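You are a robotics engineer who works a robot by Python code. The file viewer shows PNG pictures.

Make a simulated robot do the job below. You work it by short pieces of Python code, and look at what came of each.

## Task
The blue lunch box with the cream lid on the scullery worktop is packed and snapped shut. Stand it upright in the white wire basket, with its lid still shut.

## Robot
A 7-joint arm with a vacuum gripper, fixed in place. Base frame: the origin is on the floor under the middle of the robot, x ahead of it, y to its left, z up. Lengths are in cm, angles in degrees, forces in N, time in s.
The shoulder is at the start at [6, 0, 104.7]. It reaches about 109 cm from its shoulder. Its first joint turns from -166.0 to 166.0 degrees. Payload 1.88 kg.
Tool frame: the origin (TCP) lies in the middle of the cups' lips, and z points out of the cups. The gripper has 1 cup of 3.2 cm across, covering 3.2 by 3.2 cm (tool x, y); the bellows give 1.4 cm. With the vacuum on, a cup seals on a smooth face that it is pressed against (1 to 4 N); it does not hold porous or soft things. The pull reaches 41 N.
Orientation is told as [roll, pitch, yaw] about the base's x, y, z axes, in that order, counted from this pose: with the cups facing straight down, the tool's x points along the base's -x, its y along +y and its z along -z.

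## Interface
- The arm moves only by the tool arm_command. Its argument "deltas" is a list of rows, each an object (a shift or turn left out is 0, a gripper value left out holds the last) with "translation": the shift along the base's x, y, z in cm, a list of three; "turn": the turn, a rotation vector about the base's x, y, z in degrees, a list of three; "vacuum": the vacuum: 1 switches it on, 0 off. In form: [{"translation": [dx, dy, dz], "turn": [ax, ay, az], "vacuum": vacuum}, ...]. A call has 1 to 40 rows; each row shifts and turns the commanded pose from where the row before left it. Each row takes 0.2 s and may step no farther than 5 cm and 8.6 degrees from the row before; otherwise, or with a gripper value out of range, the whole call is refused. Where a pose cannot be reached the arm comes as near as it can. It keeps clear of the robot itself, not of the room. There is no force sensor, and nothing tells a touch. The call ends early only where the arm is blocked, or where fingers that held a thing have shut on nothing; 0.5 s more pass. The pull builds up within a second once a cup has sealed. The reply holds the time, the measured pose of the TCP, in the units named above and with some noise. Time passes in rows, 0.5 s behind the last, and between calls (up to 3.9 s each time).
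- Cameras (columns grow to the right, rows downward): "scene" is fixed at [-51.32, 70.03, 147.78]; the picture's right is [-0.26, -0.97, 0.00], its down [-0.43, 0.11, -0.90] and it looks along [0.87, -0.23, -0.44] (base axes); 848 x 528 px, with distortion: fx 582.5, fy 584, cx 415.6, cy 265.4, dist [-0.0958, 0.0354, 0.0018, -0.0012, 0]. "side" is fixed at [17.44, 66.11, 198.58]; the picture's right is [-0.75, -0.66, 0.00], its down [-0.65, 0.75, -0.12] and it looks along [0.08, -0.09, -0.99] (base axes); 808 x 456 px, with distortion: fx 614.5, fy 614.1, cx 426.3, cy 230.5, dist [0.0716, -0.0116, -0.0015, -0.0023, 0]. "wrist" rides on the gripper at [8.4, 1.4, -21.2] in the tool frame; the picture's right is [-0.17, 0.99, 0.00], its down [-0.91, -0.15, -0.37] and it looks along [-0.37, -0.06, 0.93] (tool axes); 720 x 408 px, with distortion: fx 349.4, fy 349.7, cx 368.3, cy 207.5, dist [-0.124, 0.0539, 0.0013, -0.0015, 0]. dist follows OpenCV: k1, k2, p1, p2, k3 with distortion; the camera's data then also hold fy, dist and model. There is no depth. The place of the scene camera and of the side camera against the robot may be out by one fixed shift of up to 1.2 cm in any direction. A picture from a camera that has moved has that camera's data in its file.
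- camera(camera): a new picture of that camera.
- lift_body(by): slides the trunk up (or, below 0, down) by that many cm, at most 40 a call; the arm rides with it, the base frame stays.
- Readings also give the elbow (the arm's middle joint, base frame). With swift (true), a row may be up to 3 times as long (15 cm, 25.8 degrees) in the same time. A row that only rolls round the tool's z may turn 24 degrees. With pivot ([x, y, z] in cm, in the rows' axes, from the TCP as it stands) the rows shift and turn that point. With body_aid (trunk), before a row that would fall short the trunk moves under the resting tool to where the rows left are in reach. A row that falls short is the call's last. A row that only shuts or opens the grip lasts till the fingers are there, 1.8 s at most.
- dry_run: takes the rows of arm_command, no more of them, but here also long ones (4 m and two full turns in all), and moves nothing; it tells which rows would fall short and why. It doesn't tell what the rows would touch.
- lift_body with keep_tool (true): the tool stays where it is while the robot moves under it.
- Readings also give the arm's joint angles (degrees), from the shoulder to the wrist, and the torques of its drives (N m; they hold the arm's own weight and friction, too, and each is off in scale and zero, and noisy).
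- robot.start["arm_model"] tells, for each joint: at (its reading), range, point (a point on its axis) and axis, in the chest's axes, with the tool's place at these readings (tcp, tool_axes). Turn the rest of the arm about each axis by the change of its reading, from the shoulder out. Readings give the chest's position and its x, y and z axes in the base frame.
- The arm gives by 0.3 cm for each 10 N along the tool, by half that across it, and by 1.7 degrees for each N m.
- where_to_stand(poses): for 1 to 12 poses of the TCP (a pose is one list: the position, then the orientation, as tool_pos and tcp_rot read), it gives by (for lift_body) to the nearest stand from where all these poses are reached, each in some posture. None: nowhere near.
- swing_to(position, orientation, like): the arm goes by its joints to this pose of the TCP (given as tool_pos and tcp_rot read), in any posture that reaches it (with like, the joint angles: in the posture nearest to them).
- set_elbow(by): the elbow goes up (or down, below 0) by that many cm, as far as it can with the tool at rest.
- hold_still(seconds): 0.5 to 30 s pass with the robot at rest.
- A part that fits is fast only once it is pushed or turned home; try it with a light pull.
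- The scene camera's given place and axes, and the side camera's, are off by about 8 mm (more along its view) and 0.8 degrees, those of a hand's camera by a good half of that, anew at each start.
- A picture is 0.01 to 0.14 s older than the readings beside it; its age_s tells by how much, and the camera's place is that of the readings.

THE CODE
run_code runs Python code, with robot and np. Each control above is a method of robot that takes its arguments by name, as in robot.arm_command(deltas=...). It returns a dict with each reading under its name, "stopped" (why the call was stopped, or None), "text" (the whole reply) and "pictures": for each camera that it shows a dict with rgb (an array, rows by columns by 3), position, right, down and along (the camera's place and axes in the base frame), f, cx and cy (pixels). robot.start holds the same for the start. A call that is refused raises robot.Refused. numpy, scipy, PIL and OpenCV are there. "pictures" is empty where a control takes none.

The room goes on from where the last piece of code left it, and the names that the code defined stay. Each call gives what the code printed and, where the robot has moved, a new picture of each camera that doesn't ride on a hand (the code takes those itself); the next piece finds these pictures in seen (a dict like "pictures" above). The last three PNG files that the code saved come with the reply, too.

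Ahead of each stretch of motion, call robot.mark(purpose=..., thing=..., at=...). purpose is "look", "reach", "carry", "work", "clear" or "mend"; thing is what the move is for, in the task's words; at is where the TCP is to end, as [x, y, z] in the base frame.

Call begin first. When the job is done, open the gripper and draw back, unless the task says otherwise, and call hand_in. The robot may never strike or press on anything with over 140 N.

Request:
begin()

```text
The code runs in /workdir/runs/start0.
t: 0.0
tool_pos: [-0.85, 39.18, 122.1]
tcp_rot: [0.0, 0.1, 0.0]
joint angles: [-99.9, -2.4, -0.7, 86.8, -40.0, 118.6, 59.8]
joint torques: [0.86, -8.87, -10.98, -8.14, -0.13, 0.19, 0.02]
elbow: [5.7, 2.31, 144.57]
trunk travel left (down, up): [-49.0, 10.0]
chest position: [-0.01, 0.11, 104.7]
chest axes: [[1.0, 0.0004, 0.0005], [-0.0004, 1.0, -0.0009], [-0.0005, 0.0009, 1.0]]
at 0 s; pictures: scene, side
```

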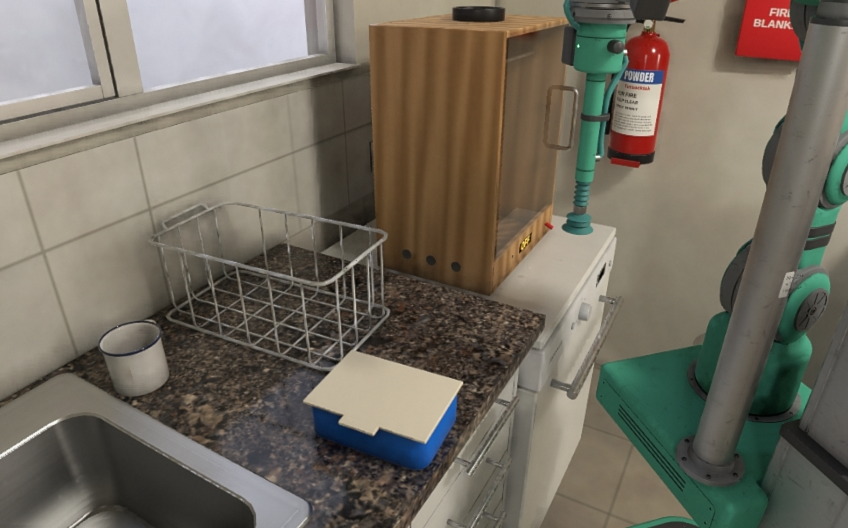

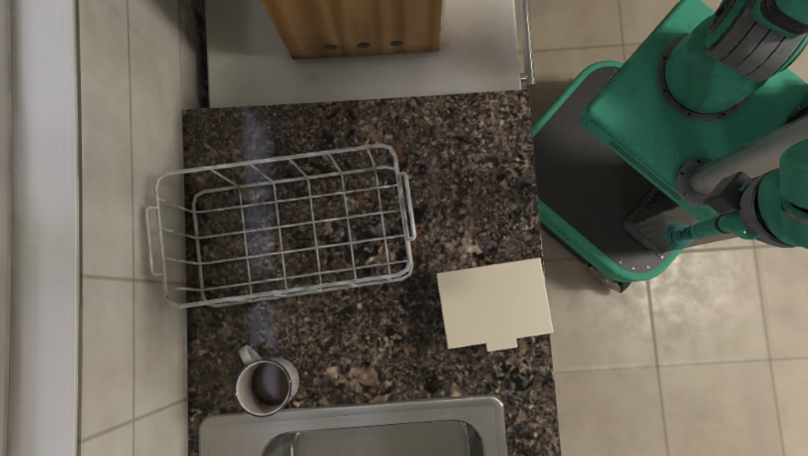

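```python
import cv2, json
from PIL import Image
print(robot.start.keys())
for k,v in robot.start.items():
    if k!='pictures': print(k, v)
for k,v in robot.start['pictures'].items():
    print(k,{a:b for a,b in v.items() if a!='rgb'})
P={c:robot.camera(camera=c)['pictures'][c] for c in ['scene','side','wrist']}
print({a:b for a,b in P['wrist'].items() if a!='rgb'})
def crop(p,box,s,name):
    im=p['rgb'] if isinstance(p,dict) else p
    x0,y0,x1,y1=box
    c=cv2.resize(np.ascontiguousarray(im[y0:y1,x0:x1]),None,fx=s,fy=s,interpolation=cv2.INTER_CUBIC)
    Image.fromarray(c).save(name)
crop(P['scene'],(280,330,490,490),6,'a.png')
crop(P['side'],(410,235,580,375),7,'b.png')
crop(P['wrist'],(0,0,720,408),2,'c.png')
```

```text
dict_keys(['stopped', 'text', 't', 'tool_pos', 'tcp_rot', 'joint angles', 'joint torques', 'elbow', 'trunk travel left (down, up)', 'chest position', 'chest axes', 'pictures', 'arm_model'])
stopped None
text t: 0.0
tool_pos: [-0.85, 39.18, 122.1]
tcp_rot: [0.0, 0.1, 0.0]
joint angles: [-99.9, -2.4, -0.7, 86.8, -40.0, 118.6, 59.8]
joint torques: [0.86, -8.87, -10.98, -8.14, -0.13, 0.19, 0.02]
elbow: [5.7, 2.31, 144.57]
trunk travel left (down, up): [-49.0, 10.0]
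chest position: [-0.01, 0.11, 104.7]
chest axes: [[1.0, 0.0004, 0.0005], [-0.0004, 1.0, -0.0009], [-0.0005, 0.0009, 1.0]]
t 0.0
tool_pos [-0.85, 39.18, 122.1]
tcp_rot [0.0, 0.1, 0.0]
joint angles [-99.9, -2.4, -0.7, 86.8, -40.0, 118.6, 59.8]
joint torques [0.86, -8.87, -10.98, -8.14, -0.13, 0.19, 0.02]
elbow [5.7, 2.31, 144.57]
trunk travel left (down, up) [-49.0, 10.0]
chest position [-0.01, 0.11, 104.7]
chest axes [[1.0, 0.0004, 0.0005], [-0.0004, 1.0, -0.0009], [-0.0005, 0.0009, 1.0]]
arm_model {'at': [-99.88, -2.43, -0.71, 86.81, -40.04, 118.58, 59.81], 'range': [[-164.0, 164.0], [-84.0, 118.0], [-26.0, 95.0], [2.0, 147.0], [-164.0, 164.0], [-164.0, 164.0], [-172.0, 172.0]], 'point': [[6.05, -0.08, -17.25], [6.06, -0.09, 0.06], [6.21, -0.94, 19.86], [5.73, 1.86, 39.88], [3.72, 13.42, 45.17], [-0.72, 38.88, 48.05], [-0.73, 38.9, 41.05]], 'axis': [[-0.0005, 0.0009, -1.0], [-0.9852, -0.1716, 0.0004], [-0.9852, -0.1716, 0.0004], [-0.9852, -0.1716, 0.0004], [-0.1705, 0.9791, 0.1111], [-0.7492, 0.4369, -0.4979], [-0.0017, 0.0023, -1.0]], 'slides': [False, False, False, False, False, False, False], 'tcp': [-0.77, 38.95, 17.45], 'tool_axes': [[-1.0, 0.0003, 0.0017], [0.0003, 1.0, 0.0023], [-0.0017, 0.0023, -1.0]]}
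scene {'position': array([-51.32,  70.03, 147.78]), 'right': array([-0.2566, -0.9665,  0.    ]), 'down': array([-0.429 ,  0.1139, -0.8961]), 'along': array([ 0.8661, -0.23  , -0.4438]), 'f': 582.5, 'cx': 415.6, 'cy': 265.4, 'fy': 584.0, 'dist': array([-0.0958,  0.0354,  0.0018, -0.0012,  0.    ]), 'model': 'radial', 'age_s': 0.08}
wrist {'position': array([ -9.23,  40.65, 143.2 ]), 'right': array([ 1.654e-01,  9.862e-01, -5.000e-04]), 'down': array([ 0.915 , -0.1533,  0.373 ]), 'along': array([ 0.3678, -0.0621, -0.9279]), 'f': 349.4, 'cx': 368.3, 'cy': 207.5, 'fy': 349.7, 'dist': array([-0.124 ,  0.0539,  0.0013, -0.0015,  0.    ]), 'model': 'radial', 'age_s': 0.025}
side {'position': array([ 17.44,  66.11, 198.58]), 'right': array([-0.7546, -0.6562,  0.    ]), 'down': array([-0.6515,  0.7492, -0.1193]), 'along': array([ 0.0783, -0.09  , -0.9929]), 'f': 614.5, 'cx': 426.3, 'cy': 230.5, 'fy': 614.1, 'dist': array([ 0.0716, -0.0116, -0.0015, -0.0023,  0.    ]), 'model': 'radial', 'age_s': 0.032}
{'position': array([ -9.23,  40.65, 143.2 ]), 'right': array([ 1.654e-01,  9.862e-01, -5.000e-04]), 'down': array([ 0.915 , -0.1533,  0.373 ]), 'along': array([ 0.3678, -0.0621, -0.9279]), 'f': 349.4, 'cx': 368.3, 'cy': 207.5, 'fy': 349.7, 'dist': array([-0.124 ,  0.0539,  0.0013, -0.0015,  0.    ]), 'model': 'radial', 'age_s': 0.025}
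at 0 s; pictures: a.png, b.png, c.png
```

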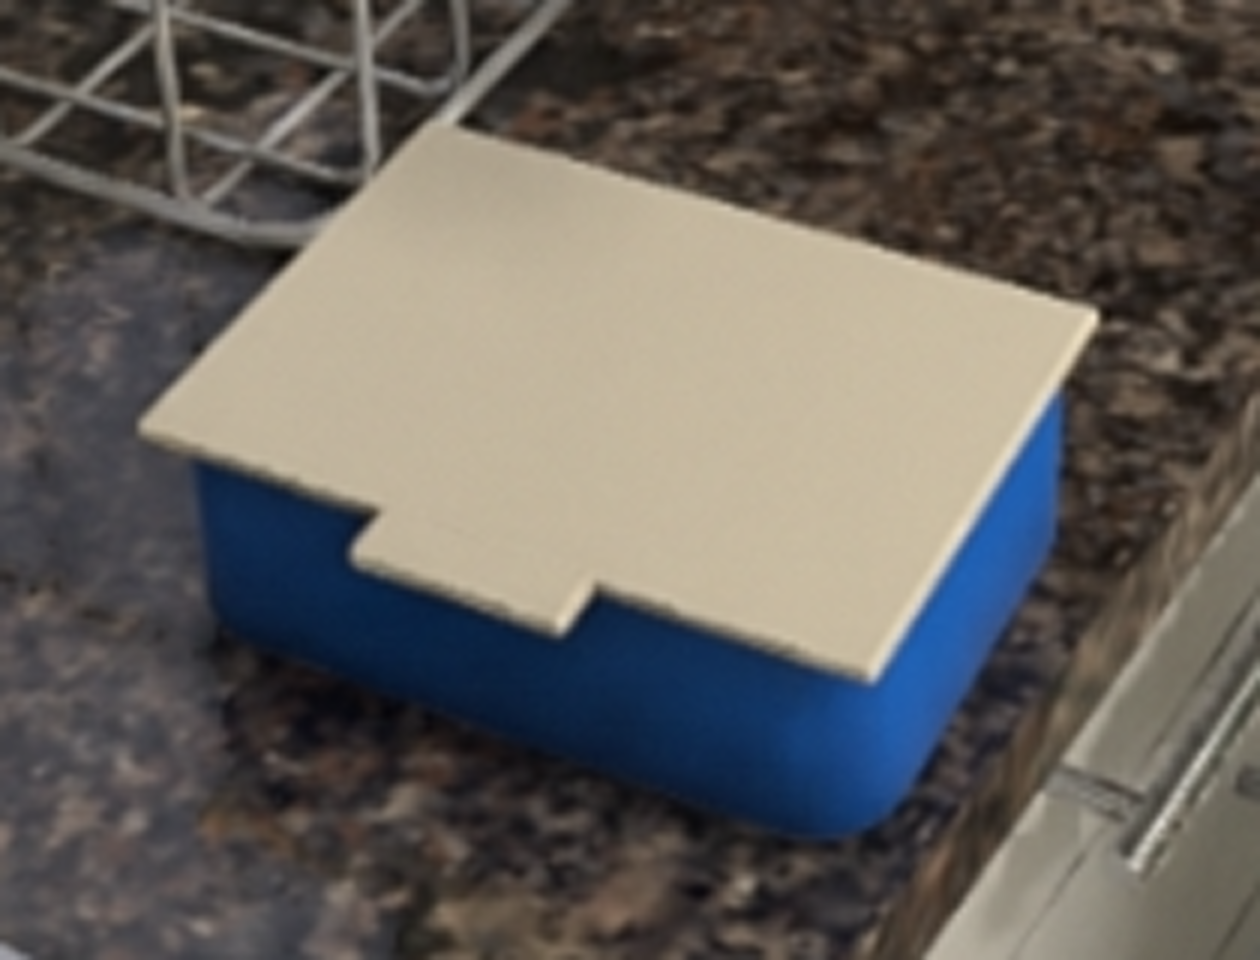

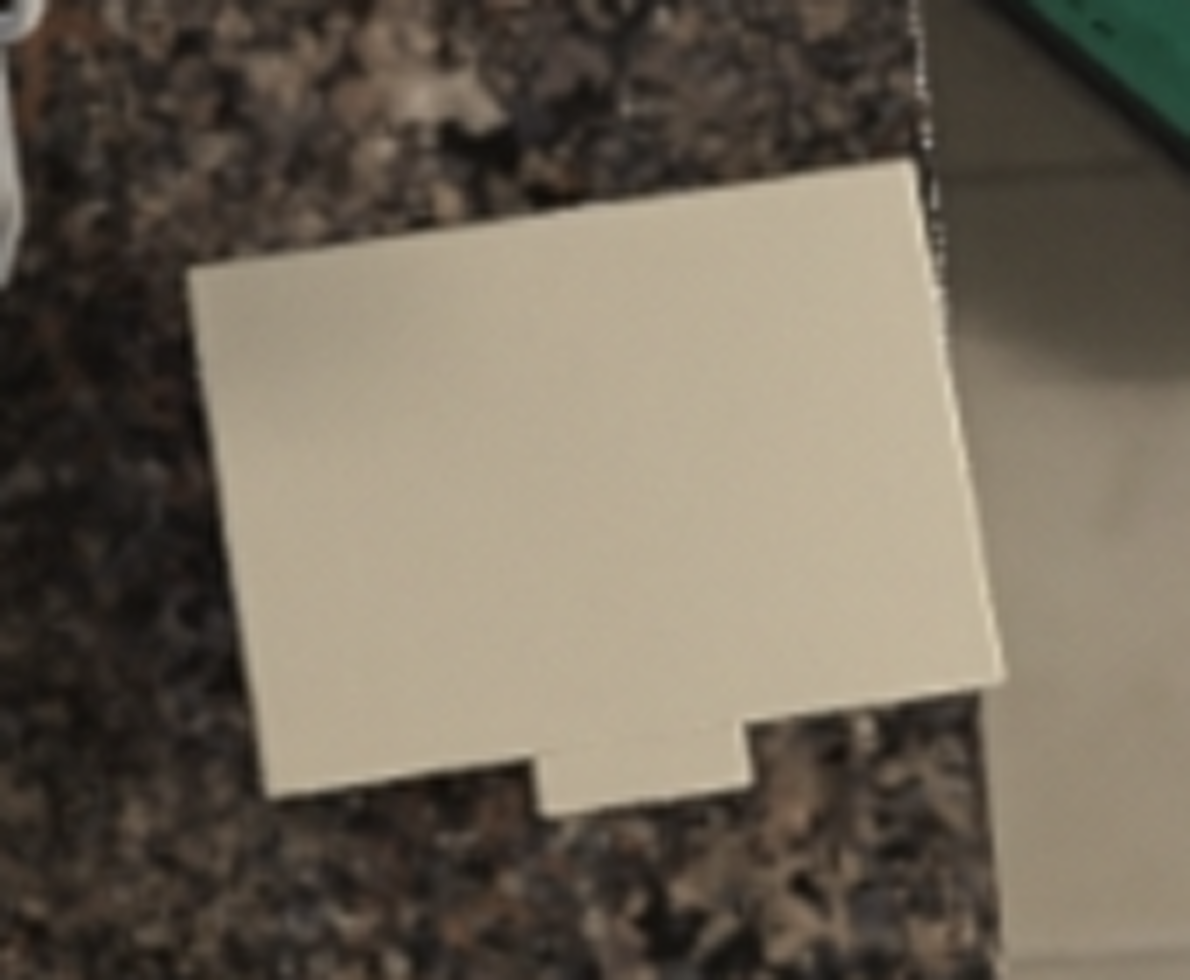

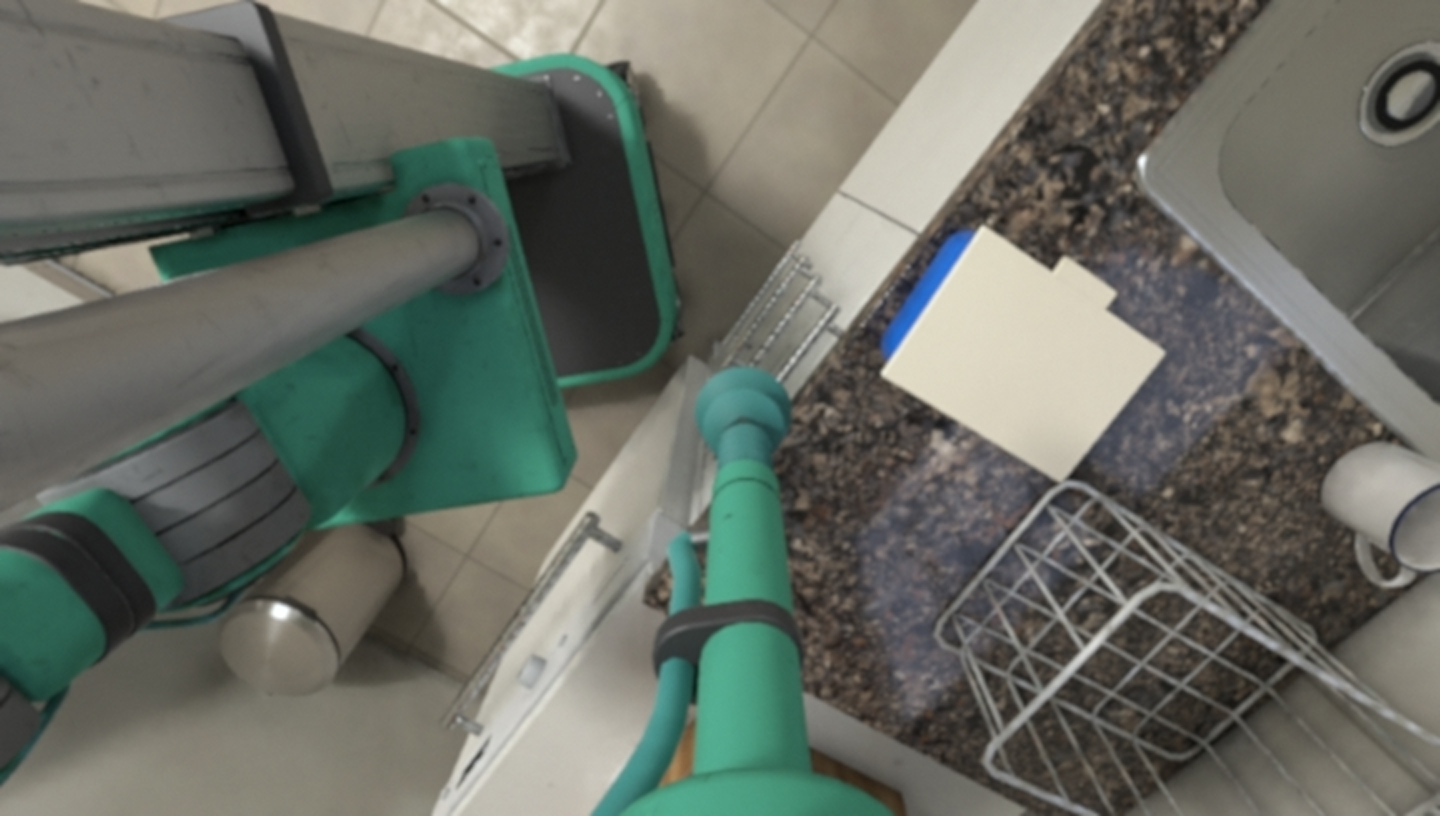

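```python
def Kof(p): return np.array([[p['f'],0,p['cx']],[0,p['fy'],p['cy']],[0,0,1]])
def Rof(p): return np.array([p['right'],p['down'],p['along']])
def ray(p,uv):
    n=cv2.undistortPointsIter(np.array([[uv]],float),Kof(p),np.array(p['dist']),None,None,(3,100,1e-9))[0,0]
    d=Rof(p).T@np.array([n[0],n[1],1]); return np.array(p['position'],float),d/np.linalg.norm(d)
def proj(p,X):
    X=np.atleast_2d(np.array(X,float)); c=(X-p['position'])@Rof(p).T
    return cv2.projectPoints(c,np.zeros(3),np.zeros(3),Kof(p),np.array(p['dist']))[0][:,0]
def tri(obs):
    A=np.zeros((3,3));b=np.zeros(3);rs=[ray(p,uv) for p,uv in obs]
    for o,d in rs:
        M=np.eye(3)-np.outer(d,d);A+=M;b+=M@o
    X=np.linalg.solve(A,b)
    return X,[round(float(np.linalg.norm(np.cross(X-o,d))),2) for o,d in rs]
def onz(p,uv,z):
    o,d=ray(p,uv); return o+d*(z-o[2])/d[2]
def un(pt,o,s): return ((pt[0]+.5)/s-.5+o[0],(pt[1]+.5)/s-.5+o[1])
np.set_printoptions(precision=2,suppress=True)
sc=[(433,120),(1098,311),(873,670),(138,424),(352,547),(560,624)]
sd=[(188,270),(911,158),(1004,680),(268,799),(544,817),(753,783)]
wr=[(1060,482),(884,373),(984,226),(1166,353),(1117,294),(1066,256)]
sc=[un(x,(280,330),6) for x in sc]; sd=[un(x,(410,235),7) for x in sd]; wr=[un(x,(0,0),2) for x in wr]
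L=[]
for a,b,c in zip(sc,sd,wr):
    X,r=tri([(P['scene'],a),(P['side'],b),(P['wrist'],c)]);L.append(X)
    print(X,r,tri([(P['scene'],a),(P['side'],b)]),tri([(P['scene'],a),(P['wrist'],c)]))
L=np.array(L);print(L[:4].mean(0),[np.linalg.norm(L[i]-L[(i+1)%4]) for i in range(4)])
print(proj(P['scene'],robot.start['tool_pos']),proj(P['side'],robot.start['tool_pos']),proj(P['wrist'],robot.start['tool_pos']))
crop(P['scene'],(135,185,405,385),5,'a.png')
crop(P['side'],(135,125,430,325),5,'b.png')
crop(P['wrist'],(450,220,720,408),5,'c.png')
```

```text
[19.04 60.93 98.33] [0.82, 0.55, 1.17] (array([19.47, 61.08, 99.03]), [0.18, 0.18]) (array([17.65, 60.56, 99.55]), [0.8, 0.8])
[ 7.92 47.97 98.69] [0.53, 0.66, 0.86] (array([ 8.46, 47.92, 98.8 ]), [0.35, 0.35]) (array([  6.69,  47.96, 100.04]), [0.27, 0.27])
[-1.13 55.64 98.26] [0.36, 0.51, 0.59] (array([-0.81, 55.74, 98.4 ]), [0.3, 0.3]) (array([-1.63, 55.41, 98.94]), [0.28, 0.28])
[ 9.89 68.86 98.03] [0.68, 0.43, 0.96] (array([10.22, 69.04, 98.64]), [0.12, 0.12]) (array([ 9.2 , 68.46, 98.74]), [0.72, 0.72])
[ 4.88 64.95 98.13] [0.55, 0.45, 0.82] (array([ 5.19, 65.15, 98.6 ]), [0.18, 0.18]) (array([ 4.35, 64.61, 98.76]), [0.59, 0.59])
[ 1.72 61.25 98.11] [0.45, 0.45, 0.72] (array([ 2.05, 61.4 , 98.42]), [0.2, 0.2]) (array([ 1.21, 60.97, 98.76]), [0.46, 0.46])
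[ 8.93 58.35 98.33] [np.float64(17.078520527576902), np.float64(11.871094051250896), np.float64(17.207071183784606), np.float64(12.117373820136018)]
[[572.26 245.42]] [[679.92 237.31]] [[367.48 207.85]]
at 0 s; pictures: a.png, b.png, c.png
```

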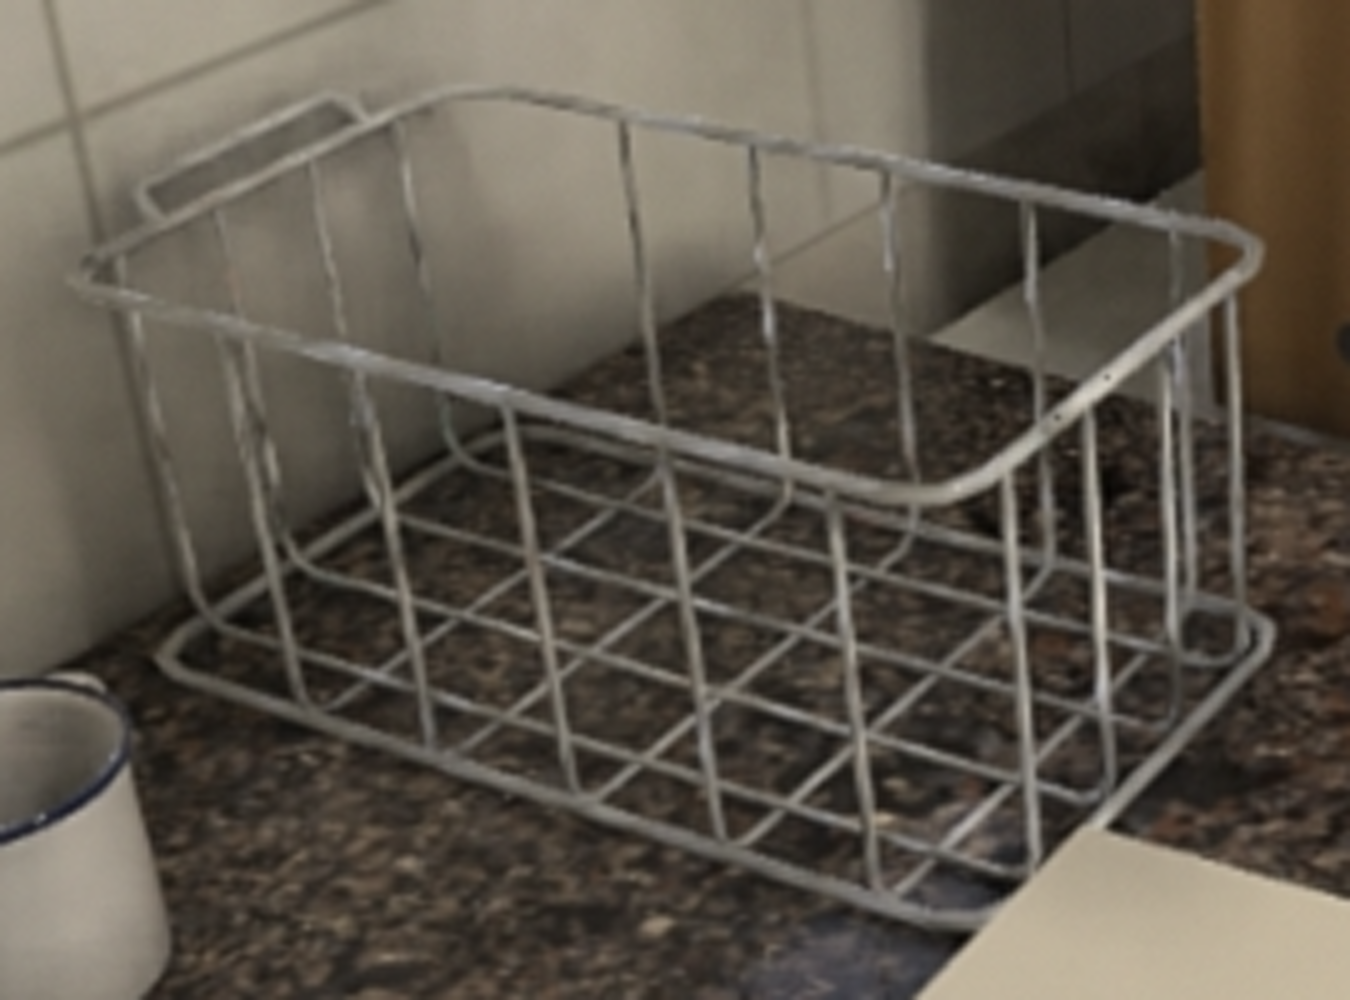

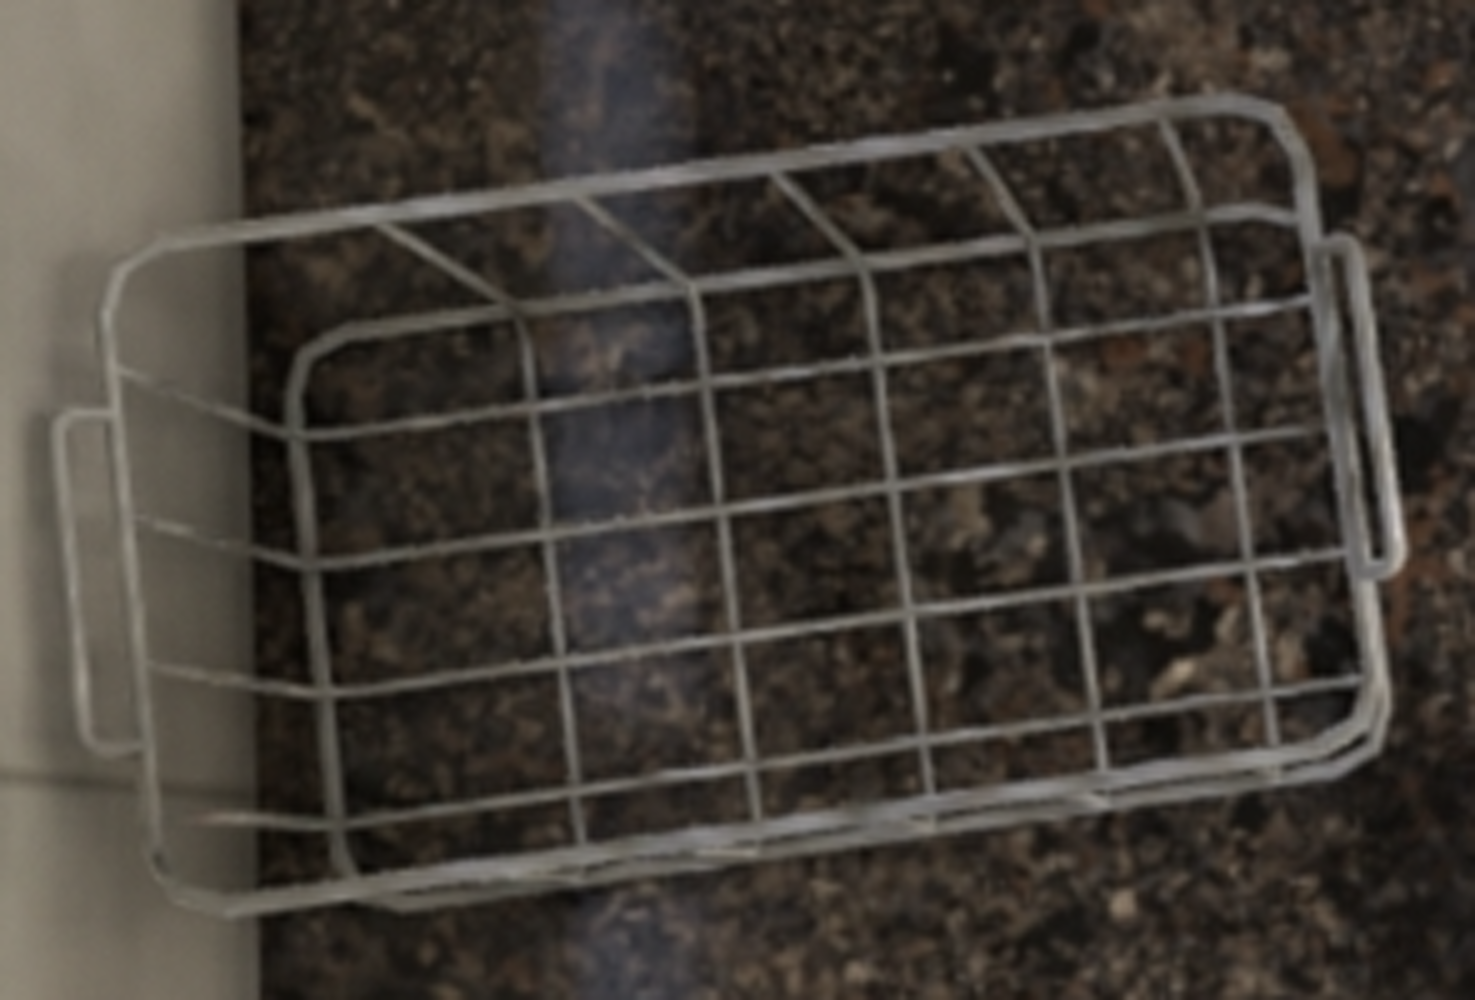

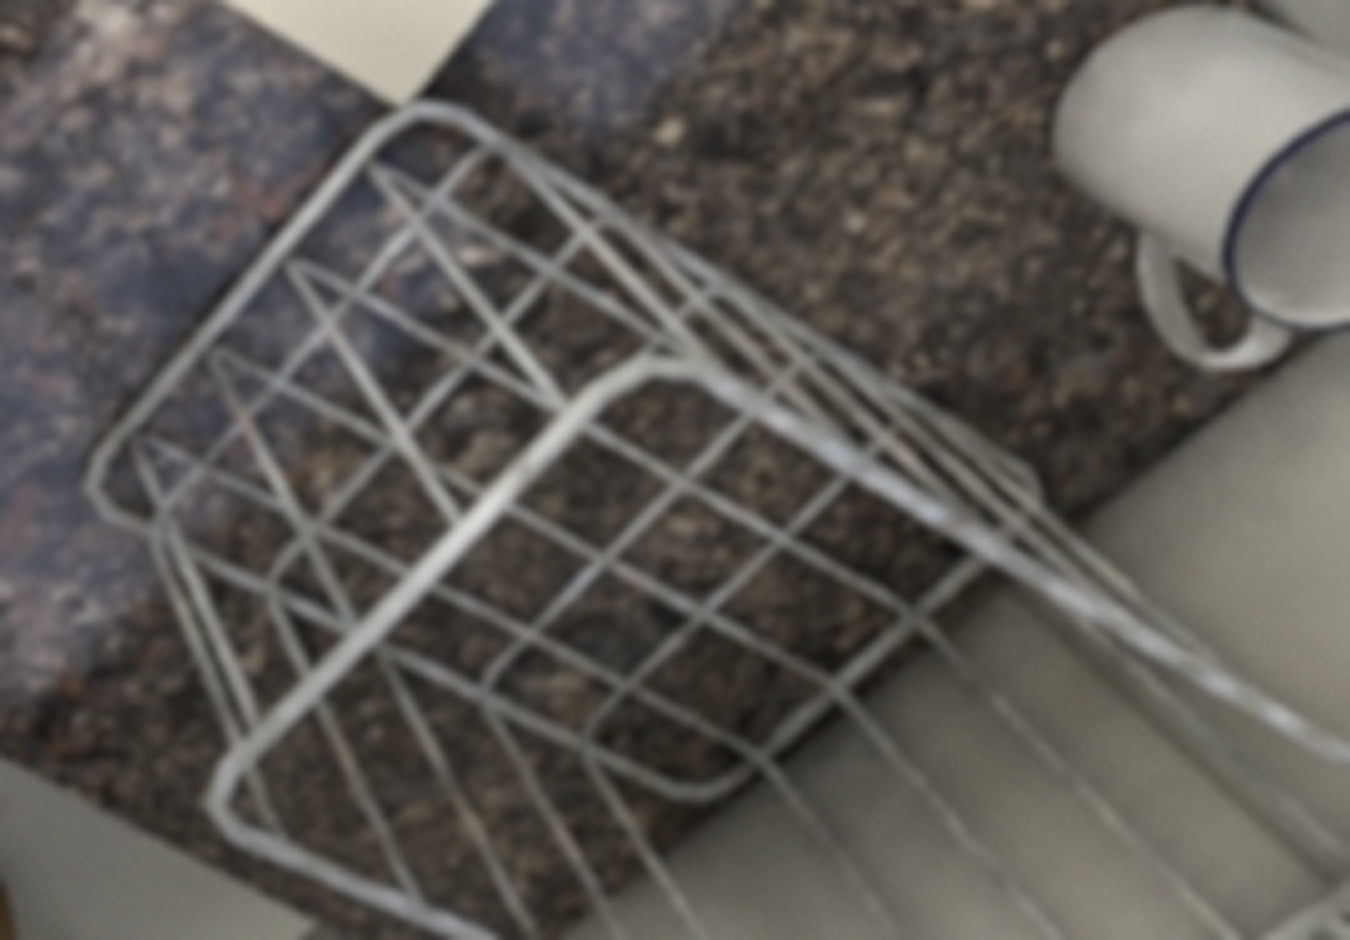

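```python
S=lambda pts:[un(x,(135,185),5) for x in pts]
D=lambda pts:[un(x,(135,125),5) for x in pts]
rim_sd=D([(375,218),(570,192),(770,165),(965,138),(1160,112),(108,368),(124,516),(140,665)])
rim_sc=S([(622,115),(752,138),(886,163),(1028,192),(1175,220),(397,117),(311,157),(218,203)])
fl_sd=D([(533,408),(705,383),(877,360),(1047,338),(1217,314),(548,536),(720,512),(893,487),(1063,463),(1234,440),(563,663),(737,638),(909,613),(1080,590),(1250,565),(577,793),(751,767),(925,741),(1097,717),(1267,692)])
fl_sc=S([(625,507),(745,540),(868,572),(1005,610),(1150,648),(550,558),(670,595),(800,632),(940,668),(1090,708),(468,613),(590,652),(725,690),(865,735),(1020,778),(385,670),(510,712),(650,760),(793,803),(948,850)])
RIM=[];FL=[]
for a,b in zip(rim_sc,rim_sd):
    X,r=tri([(P['scene'],a),(P['side'],b)]);RIM.append(X);print('rim',X,r,(proj(P['wrist'],X)[0]-[450,220])*5)
for a,b in zip(fl_sc,fl_sd):
    X,r=tri([(P['scene'],a),(P['side'],b)]);FL.append(X);print('fl',X,r,(proj(P['wrist'],X)[0]-[450,220])*5)
crop(P['scene'],(530,0,660,260),5,'a.png')
crop(P['side'],(650,160,808,280),8,'b.png')
crop(P['wrist'],(320,160,430,260),8,'c.png')
```

```text
rim [ 54.36  72.06 109.5 ] [0.17, 0.17] [ 865.83 1197.06]
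rim [ 50.67  67.62 109.49] [0.01, 0.01] [ 736.78 1138.51]
rim [ 46.85  63.15 109.5 ] [0.02, 0.02] [ 604.94 1079.07]
rim [ 43.13  58.68 109.36] [0.11, 0.11] [ 465.66 1016.85]
rim [ 39.32  54.25 109.35] [0.17, 0.17] [322.95 954.63]
rim [ 57.1   80.36 109.27] [0.2, 0.2] [1120.17 1224.22]
rim [ 53.78  83.23 109.23] [0.23, 0.23] [1235.72 1150.94]
rim [ 50.51  86.16 109.04] [0.3, 0.3] [1356.25 1070.59]
fl [52.16 74.05 94.31] [0.15, 0.15] [664.72 758.06]
fl [48.41 69.63 94.24] [0.12, 0.12] [563.08 705.78]
fl [44.52 65.26 94.36] [0.06, 0.06] [460.71 652.28]
fl [40.68 60.78 94.23] [0.15, 0.15] [346.82 592.6 ]
fl [36.84 56.22 94.15] [0.23, 0.23] [225.41 530.98]
fl [48.8  76.92 94.29] [0.17, 0.17] [744.14 684.68]
fl [45.04 72.58 94.16] [0.13, 0.13] [643.17 627.96]
fl [41.21 68.1  94.11] [0.12, 0.12] [536.08 569.87]
fl [37.39 63.59 94.16] [0.21, 0.21] [423.61 510.67]
fl [33.49 59.03 94.13] [0.33, 0.33] [302.17 445.42]
fl [45.5  79.82 94.21] [0.11, 0.11] [825.67 608.09]
fl [41.7  75.45 94.11] [0.05, 0.05] [724.41 548.43]
fl [37.9  70.95 94.11] [0.12, 0.12] [617.16 488.37]
fl [34.07 66.52 93.92] [0.17, 0.17] [503.63 421.24]
fl [30.26 61.91 93.84] [0.32, 0.32] [380.54 353.42]
fl [42.16 82.67 94.2 ] [0.16, 0.16] [910.13 529.15]
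fl [38.39 78.29 94.07] [0.13, 0.13] [807.36 466.23]
fl [34.62 73.76 93.76] [0.21, 0.21] [694.13 398.13]
fl [30.75 69.29 93.8 ] [0.25, 0.25] [583.14 330.5 ]
fl [26.95 64.76 93.7 ] [0.35, 0.35] [461.68 258.48]
at 0 s; pictures: a.png, b.png, c.png
```

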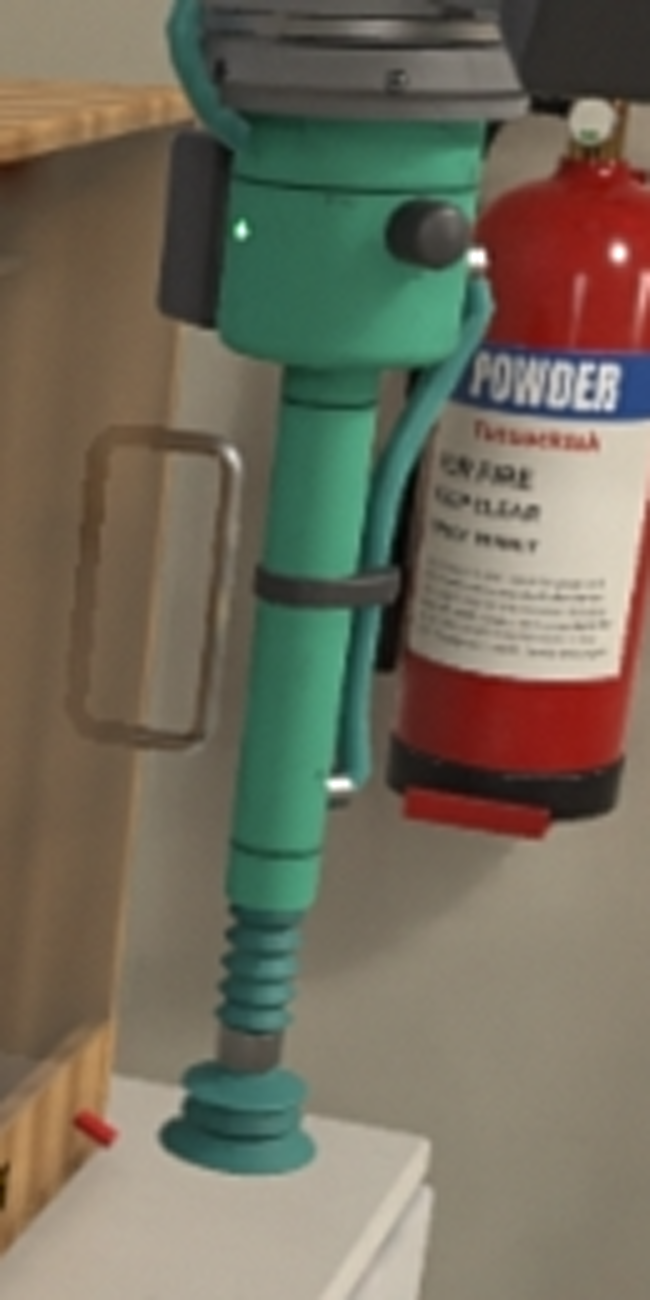

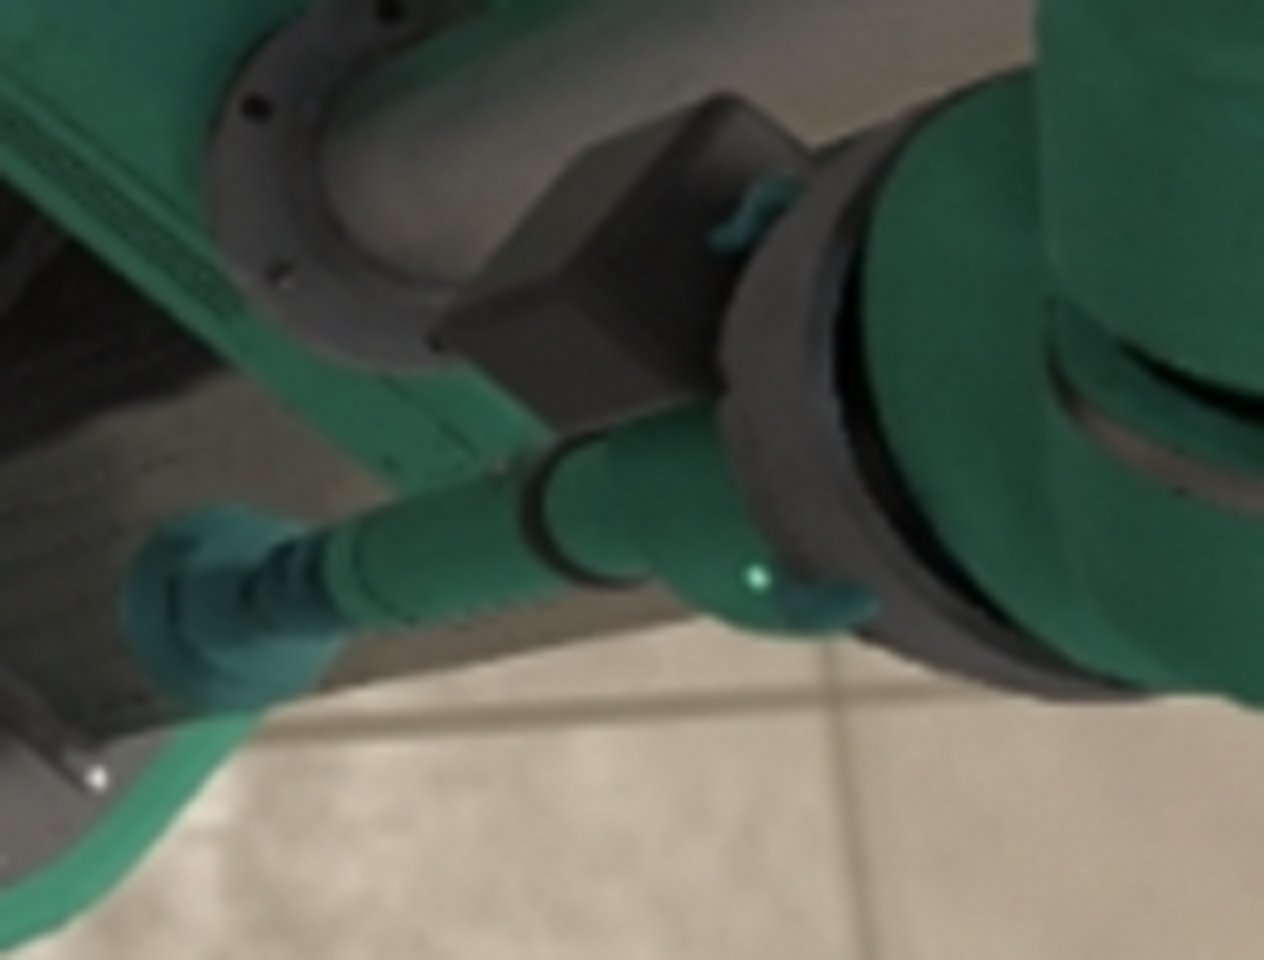

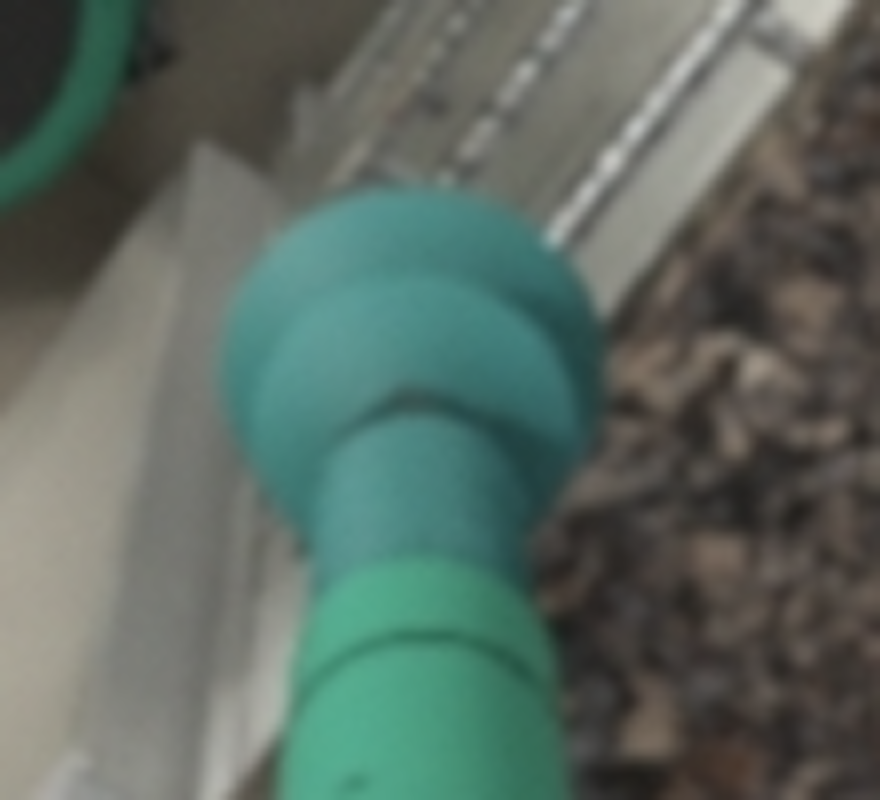

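```python
from scipy.optimize import least_squares
from scipy.spatial.transform import Rotation as Ro
R0=np.diag([-1.,1,-1])
def Rtool(rpy): return Ro.from_euler('xyz',rpy,degrees=True).as_matrix()@R0
Wc=lambda x:un(x,(450,220),5)
fl_wr={19:(437,200),14:(352,295),9:(277,387),4:(198,472),18:(553,272),13:(472,362),0:(626,688),1:(530,636),5:(703,615),6:(605,562),10:(783,540),11:(686,484)}
OBS=[] # (cam, pic, key, uv, sigma)
for i in range(6):
    OBS+=[('scene',P['scene'],('L',i),sc[i],.5),('side',P['side'],('L',i),sd[i],.5),('wrist',P['wrist'],('L',i),wr[i],.7)]
for i in range(8): OBS+=[('scene',P['scene'],('R',i),rim_sc[i],.7),('side',P['side'],('R',i),rim_sd[i],.8)]
for i in range(20): OBS+=[('scene',P['scene'],('F',i),fl_sc[i],.8),('side',P['side'],('F',i),fl_sd[i],.5)]
for i,u in fl_wr.items(): OBS.append(('wrist',P['wrist'],('F',i),Wc(u),.6))
KNOWN={('T',0):np.array(robot.start['tool_pos'])}
OBS+=[('scene',P['scene'],('T',0),un((238,1142),(530,0),5),.8),('side',P['side'],('T',0),un((223,606),(650,160),8),.8),('wrist',P['wrist'],('T',0),un((413,365),(320,160),8),1)]
INIT={('L',i):L[i] for i in range(6)};INIT.update({('R',i):RIM[i] for i in range(8)});INIT.update({('F',i):FL[i] for i in range(20)})
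cams=['scene','side','wrist']
def corr(c,p,x):
    i=cams.index(c);d=x[6*i:6*i+6];R=Rof(p)
    q=dict(p);q['position']=p['position']+R.T@d[:3]+(x[18:21] if c!='wrist' else 0)
    R2=Ro.from_rotvec(np.radians(d[3:])).as_matrix()@R
    q['right'],q['down'],q['along']=R2;return q
def solve(level=('L','R','F')):
    keys=list(INIT)
    def f(x):
        pts=dict(zip(keys,x[21:].reshape(-1,3)));pts.update(KNOWN);r=[];cache={}
        for c,p,k,uv,s in OBS:
            if id(p) not in cache: cache[id(p)]=corr(c,p,x)
            r+=list((proj(cache[id(p)],pts[k])[0]-uv)/s)
        r+=list(x[:21]/np.array([.5,.5,.8,.5,.5,.5]*2+[.3,.3,.45,.3,.3,.3]+[.6]*3))
        for g in level:
            z=np.array([pts[k][2] for k in keys if k[0]==g]);r+=list((z-z.mean())/.05)
        return np.array(r)
    x0=np.r_[np.zeros(21),np.array([INIT[k] for k in keys]).ravel()]
    s=least_squares(f,x0);C=np.linalg.inv(s.jac.T@s.jac);sdv=np.sqrt(np.diag(C))
    print('cost',s.cost,len(s.fun)-len(x0));print(s.x[:18].reshape(3,6),s.x[18:21])
    return s.x,dict(zip(keys,s.x[21:].reshape(-1,3))),dict(zip(keys,sdv[21:].reshape(-1,3)))
X,PT,SD=solve()
for k in PT: print(k,PT[k],SD[k])
C={c:corr(c,P[c],X) for c in cams}
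```

```text
cost 32.37177529216664 110
[[ 0.3   0.12  1.24  1.05  0.11 -0.4 ]
 [-0.19  0.56 -0.14 -0.28 -0.47  0.05]
 [-0.28  0.05 -0.81  0.31 -0.05 -0.21]] [ 0.1   0.23 -0.48]
('L', 0) [19.08 61.08 97.13] [0.26 0.22 0.31]
('L', 1) [ 7.93 47.99 97.14] [0.17 0.13 0.3 ]
('L', 2) [-1.37 55.83 97.13] [0.14 0.17 0.3 ]
('L', 3) [ 9.73 69.06 97.14] [0.21 0.28 0.31]
('L', 4) [ 4.7  65.18 97.15] [0.18 0.24 0.3 ]
('L', 5) [ 1.5  61.47 97.13] [0.16 0.21 0.3 ]
('R', 0) [ 54.89  72.08 106.66] [0.59 0.38 0.28]
('R', 1) [ 51.14  67.6  106.67] [0.55 0.34 0.28]
('R', 2) [ 47.25  63.07 106.67] [0.51 0.3  0.28]
('R', 3) [ 43.39  58.56 106.66] [0.47 0.26 0.28]
('R', 4) [ 39.51  54.08 106.67] [0.43 0.23 0.28]
('R', 5) [ 57.54  80.46 106.65] [0.63 0.45 0.28]
('R', 6) [ 54.14  83.36 106.66] [0.59 0.47 0.28]
('R', 7) [ 50.71  86.28 106.66] [0.56 0.48 0.28]
('F', 0) [52.41 74.13 91.63] [0.6 0.4 0.4]
('F', 1) [48.54 69.66 91.63] [0.56 0.35 0.4 ]
('F', 2) [44.66 65.18 91.64] [0.52 0.31 0.4 ]
('F', 3) [40.72 60.68 91.63] [0.47 0.27 0.4 ]
('F', 4) [36.87 56.05 91.63] [0.43 0.23 0.4 ]
('F', 5) [48.97 77.06 91.63] [0.57 0.41 0.4 ]
('F', 6) [45.11 72.61 91.63] [0.52 0.37 0.4 ]
('F', 7) [41.21 68.09 91.63] [0.48 0.33 0.4 ]
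('F', 8) [37.35 63.57 91.64] [0.44 0.29 0.4 ]
('F', 9) [33.45 58.99 91.65] [0.4  0.24 0.4 ]
('F', 10) [45.57 79.99 91.64] [0.54 0.43 0.4 ]
('F', 11) [41.69 75.53 91.64] [0.49 0.38 0.4 ]
('F', 12) [37.85 70.98 91.64] [0.45 0.34 0.4 ]
('F', 13) [33.92 66.51 91.63] [0.41 0.3  0.4 ]
('F', 14) [30.04 61.89 91.62] [0.37 0.26 0.4 ]
('F', 15) [42.2  82.87 91.65] [0.51 0.45 0.4 ]
('F', 16) [38.34 78.41 91.65] [0.47 0.41 0.4 ]
('F', 17) [34.42 73.84 91.63] [0.42 0.36 0.4 ]
('F', 18) [30.5  69.38 91.64] [0.38 0.31 0.4 ]
('F', 19) [26.61 64.85 91.63] [0.34 0.27 0.4 ]
at 0 s; pictures: none, as the robot has not moved
```

```python
Lc=np.array([PT[('L',i)] for i in range(4)]);bc=Lc.mean(0)
bu=(Lc[0]-Lc[1]+Lc[3]-Lc[2]);bu[2]=0;bu/=np.linalg.norm(bu);bv=np.array([-bu[1],bu[0],0])
print('box',bc,np.degrees(np.arctan2(bu[1],bu[0])),[((l-bc)@bu,(l-bc)@bv) for l in Lc])
ku=PT[('F',0)]-PT[('F',4)]+PT[('F',15)]-PT[('F',19)];ku[2]=0;ku/=np.linalg.norm(ku);kv=np.array([-ku[1],ku[0],0])
print('basket dir',np.degrees(np.arctan2(ku[1],ku[0])))
for n,u,z in [('far',(770,165),106.67),('near',(755,828),106.67),('wall',(124,516),106.67),('front',(1310,230),106.67),('front',(1374,650),106.67),('bfar',(780,277),91.3),('bwall',(308,570),91.3),('bnear',(850,838),91.3)]:
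    q=onz(C['side'],D([u])[0],z);print(n,q,q@ku,q@kv)
# worktop corner
print('corner',tri([(C['scene'],(545,315)),(C['side'],(527,90))]))
print('corner',tri([(C['scene'],S([(738,288)])[0]),(C['side'],(182.5,110))]))
def draw(p,box,s,polys,name):
    x0,y0,x1,y1=box
    c=cv2.resize(np.ascontiguousarray(p['rgb'][y0:y1,x0:x1]),None,fx=s,fy=s,interpolation=cv2.INTER_CUBIC)
    for pl,col in polys:
        uv=(proj(p,pl)-[x0,y0]+.5)*s-.5
        cv2.polylines(c,[np.round(uv).astype(np.int32)],True,col,1,cv2.LINE_AA)
    Image.fromarray(c).save(name)
def rrect(c,u,v,a,b,r,z):
    o=[]
    for k,(sx,sy) in enumerate([(1,1),(-1,1),(-1,-1),(1,-1)]):
        for t in np.radians(np.linspace(90*k,90*k+90,7)):
            q=c+u*(sx*(a-r)+r*np.cos(t))+v*(sy*(b-r)+r*np.sin(t));q[2]=z;o.append(q)
    return np.array(o)
pol=[(rrect(bc,bu,bv,8.6,6.1,0,97.13),(255,0,0)),(rrect(bc,bu,bv,8.4,5.9,2,91),(0,255,0)),(rrect(bc,bu,bv,8.4,5.9,2,90),(255,255,0)),(rrect(bc,bu,bv,8.4,5.9,2,96.8),(0,255,255))]
draw(C['scene'],(280,330,490,490),6,pol,'a.png')
draw(C['wrist'],(420,95,600,255),6,pol,'b.png')
```

```text
box [ 8.84 58.49 97.13] 49.795024907026125 [(np.float64(8.588092459556421), np.float64(-6.148296462422711)), (np.float64(-8.608198582740368), np.float64(-6.082789368278605)), (np.float64(-8.627739529007753), np.float64(6.082789368278616)), (np.float64(8.647845652191714), np.float64(6.148296462422716))]
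basket dir 49.236766524943185
far [ 47.22  63.04 106.67] 78.58322236768247 5.398099347762729
near [ 34.05  78.06 106.67] 81.3518850674024 25.179263754463122
wall [ 54.15  83.3  106.67] 98.4476749498619 13.37876013912351
front [ 33.66  53.81 106.67] 62.73077550465435 9.6392244345175
front [ 23.78  62.16 106.67] 62.60348891692135 22.57502094471891
bfar [49.27 65.14 91.3 ] 81.5115886730961 5.213083240080304
bwall [54.39 83.36 91.3 ] 98.64794623429454 13.234140043907974
bnear [34.18 78.07 91.3 ] 81.44431094267323 25.087581340381803
corner (array([28.48, 25.14, 91.2 ]), [0.05, 0.05])
corner (array([71.73, 68.42, 91.5 ]), [0.13, 0.13])
at 0 s; pictures: a.png, b.png
```

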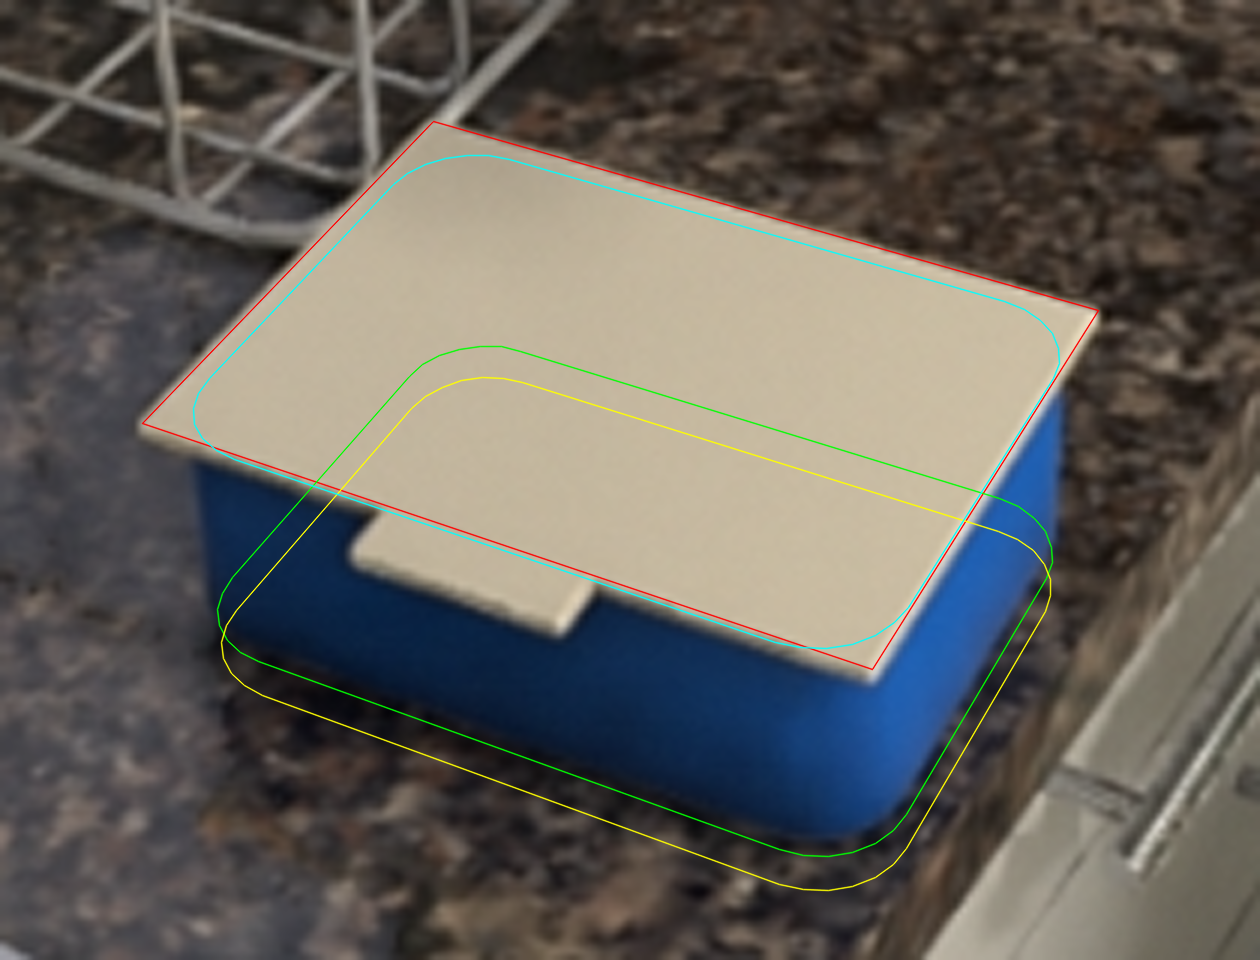

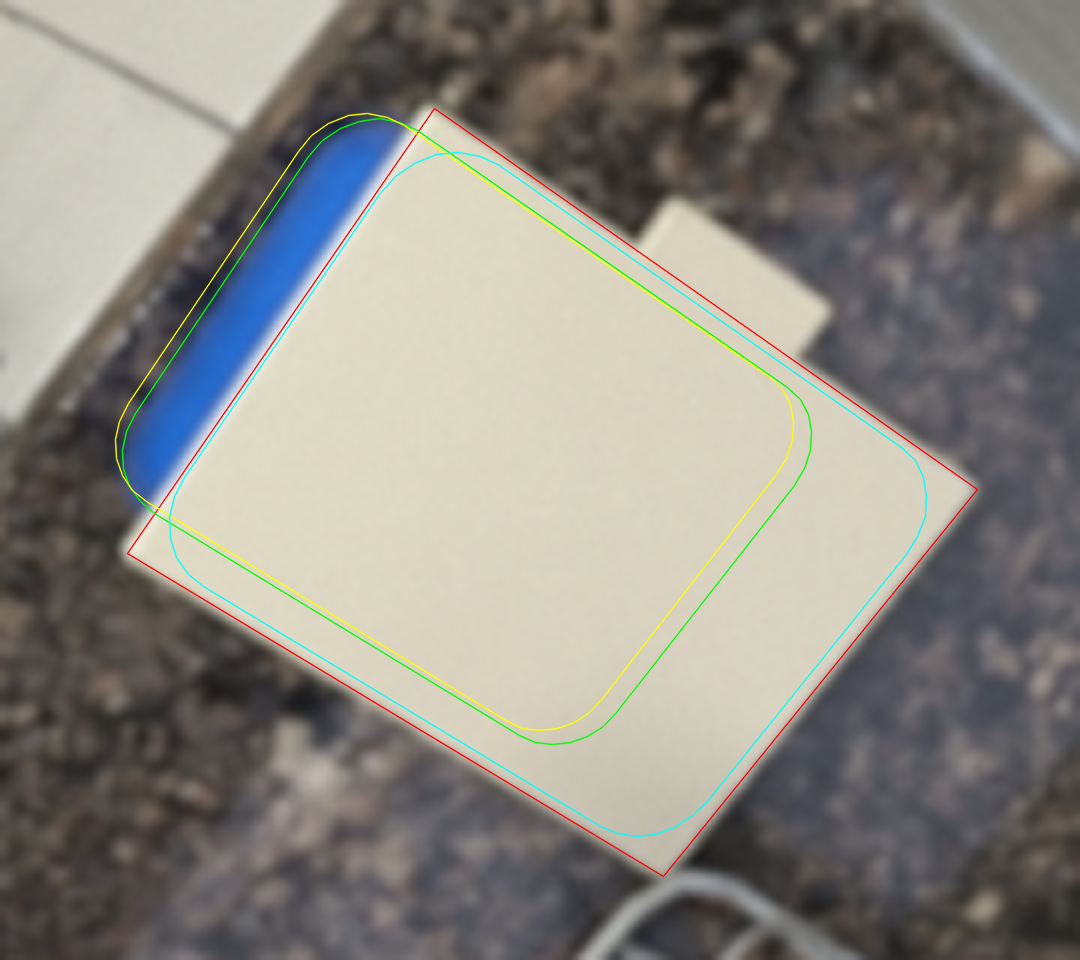

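```python
cab,r=tri([(C['scene'],(457,267)),(C['side'],(396.5,43.5))]);print('hole',cab,r)
for z in (86,88,91): print(onz(C['side'],(440,50),z),onz(C['scene'],(492,293),z))
o,d=ray(C['scene'],(507,30));print([o+d*t for t in (95,100,105)])
tgt=79.5*ku+14.6*kv;print(tgt)
p0=np.array(robot.start['tool_pos'])
way=[p0,[bc[0],bc[1],101],[bc[0],bc[1],96.4],[bc[0],bc[1],118],[tgt[0],tgt[1],118],[tgt[0],tgt[1],97],[tgt[0],tgt[1],120]]
way=np.array(way,float)
print(robot.dry_run(deltas=[{'translation':list(d)} for d in np.diff(way,axis=0)])['text'])
print(robot.where_to_stand(poses=[list(w)+[0,0,0] for w in way])['text'])
```

```text
hole [52.2  33.71 90.11] [0.03, 0.03]
[46.49 27.93 86.  ] [46.63 27.85 86.  ]
[45.97 28.63 88.  ] [43.44 29.23 88.  ]
[45.19 29.67 91.  ] [38.64 31.3  91.  ]
[array([ 36.59,  32.14, 138.3 ]), array([ 41.16,  30.16, 137.86]), array([ 45.73,  28.19, 137.42])]
[40.85 69.75  0.  ]
would fall short: row 4, 5, 6 (row 4: the arm is stretched; short by 19.6 cm and 0.0 degrees; no clear posture reaches the last pose from here; with body_aid the robot looks for a place from which the rows are in reach)
by: None
at 0 s; pictures: scene, side
```

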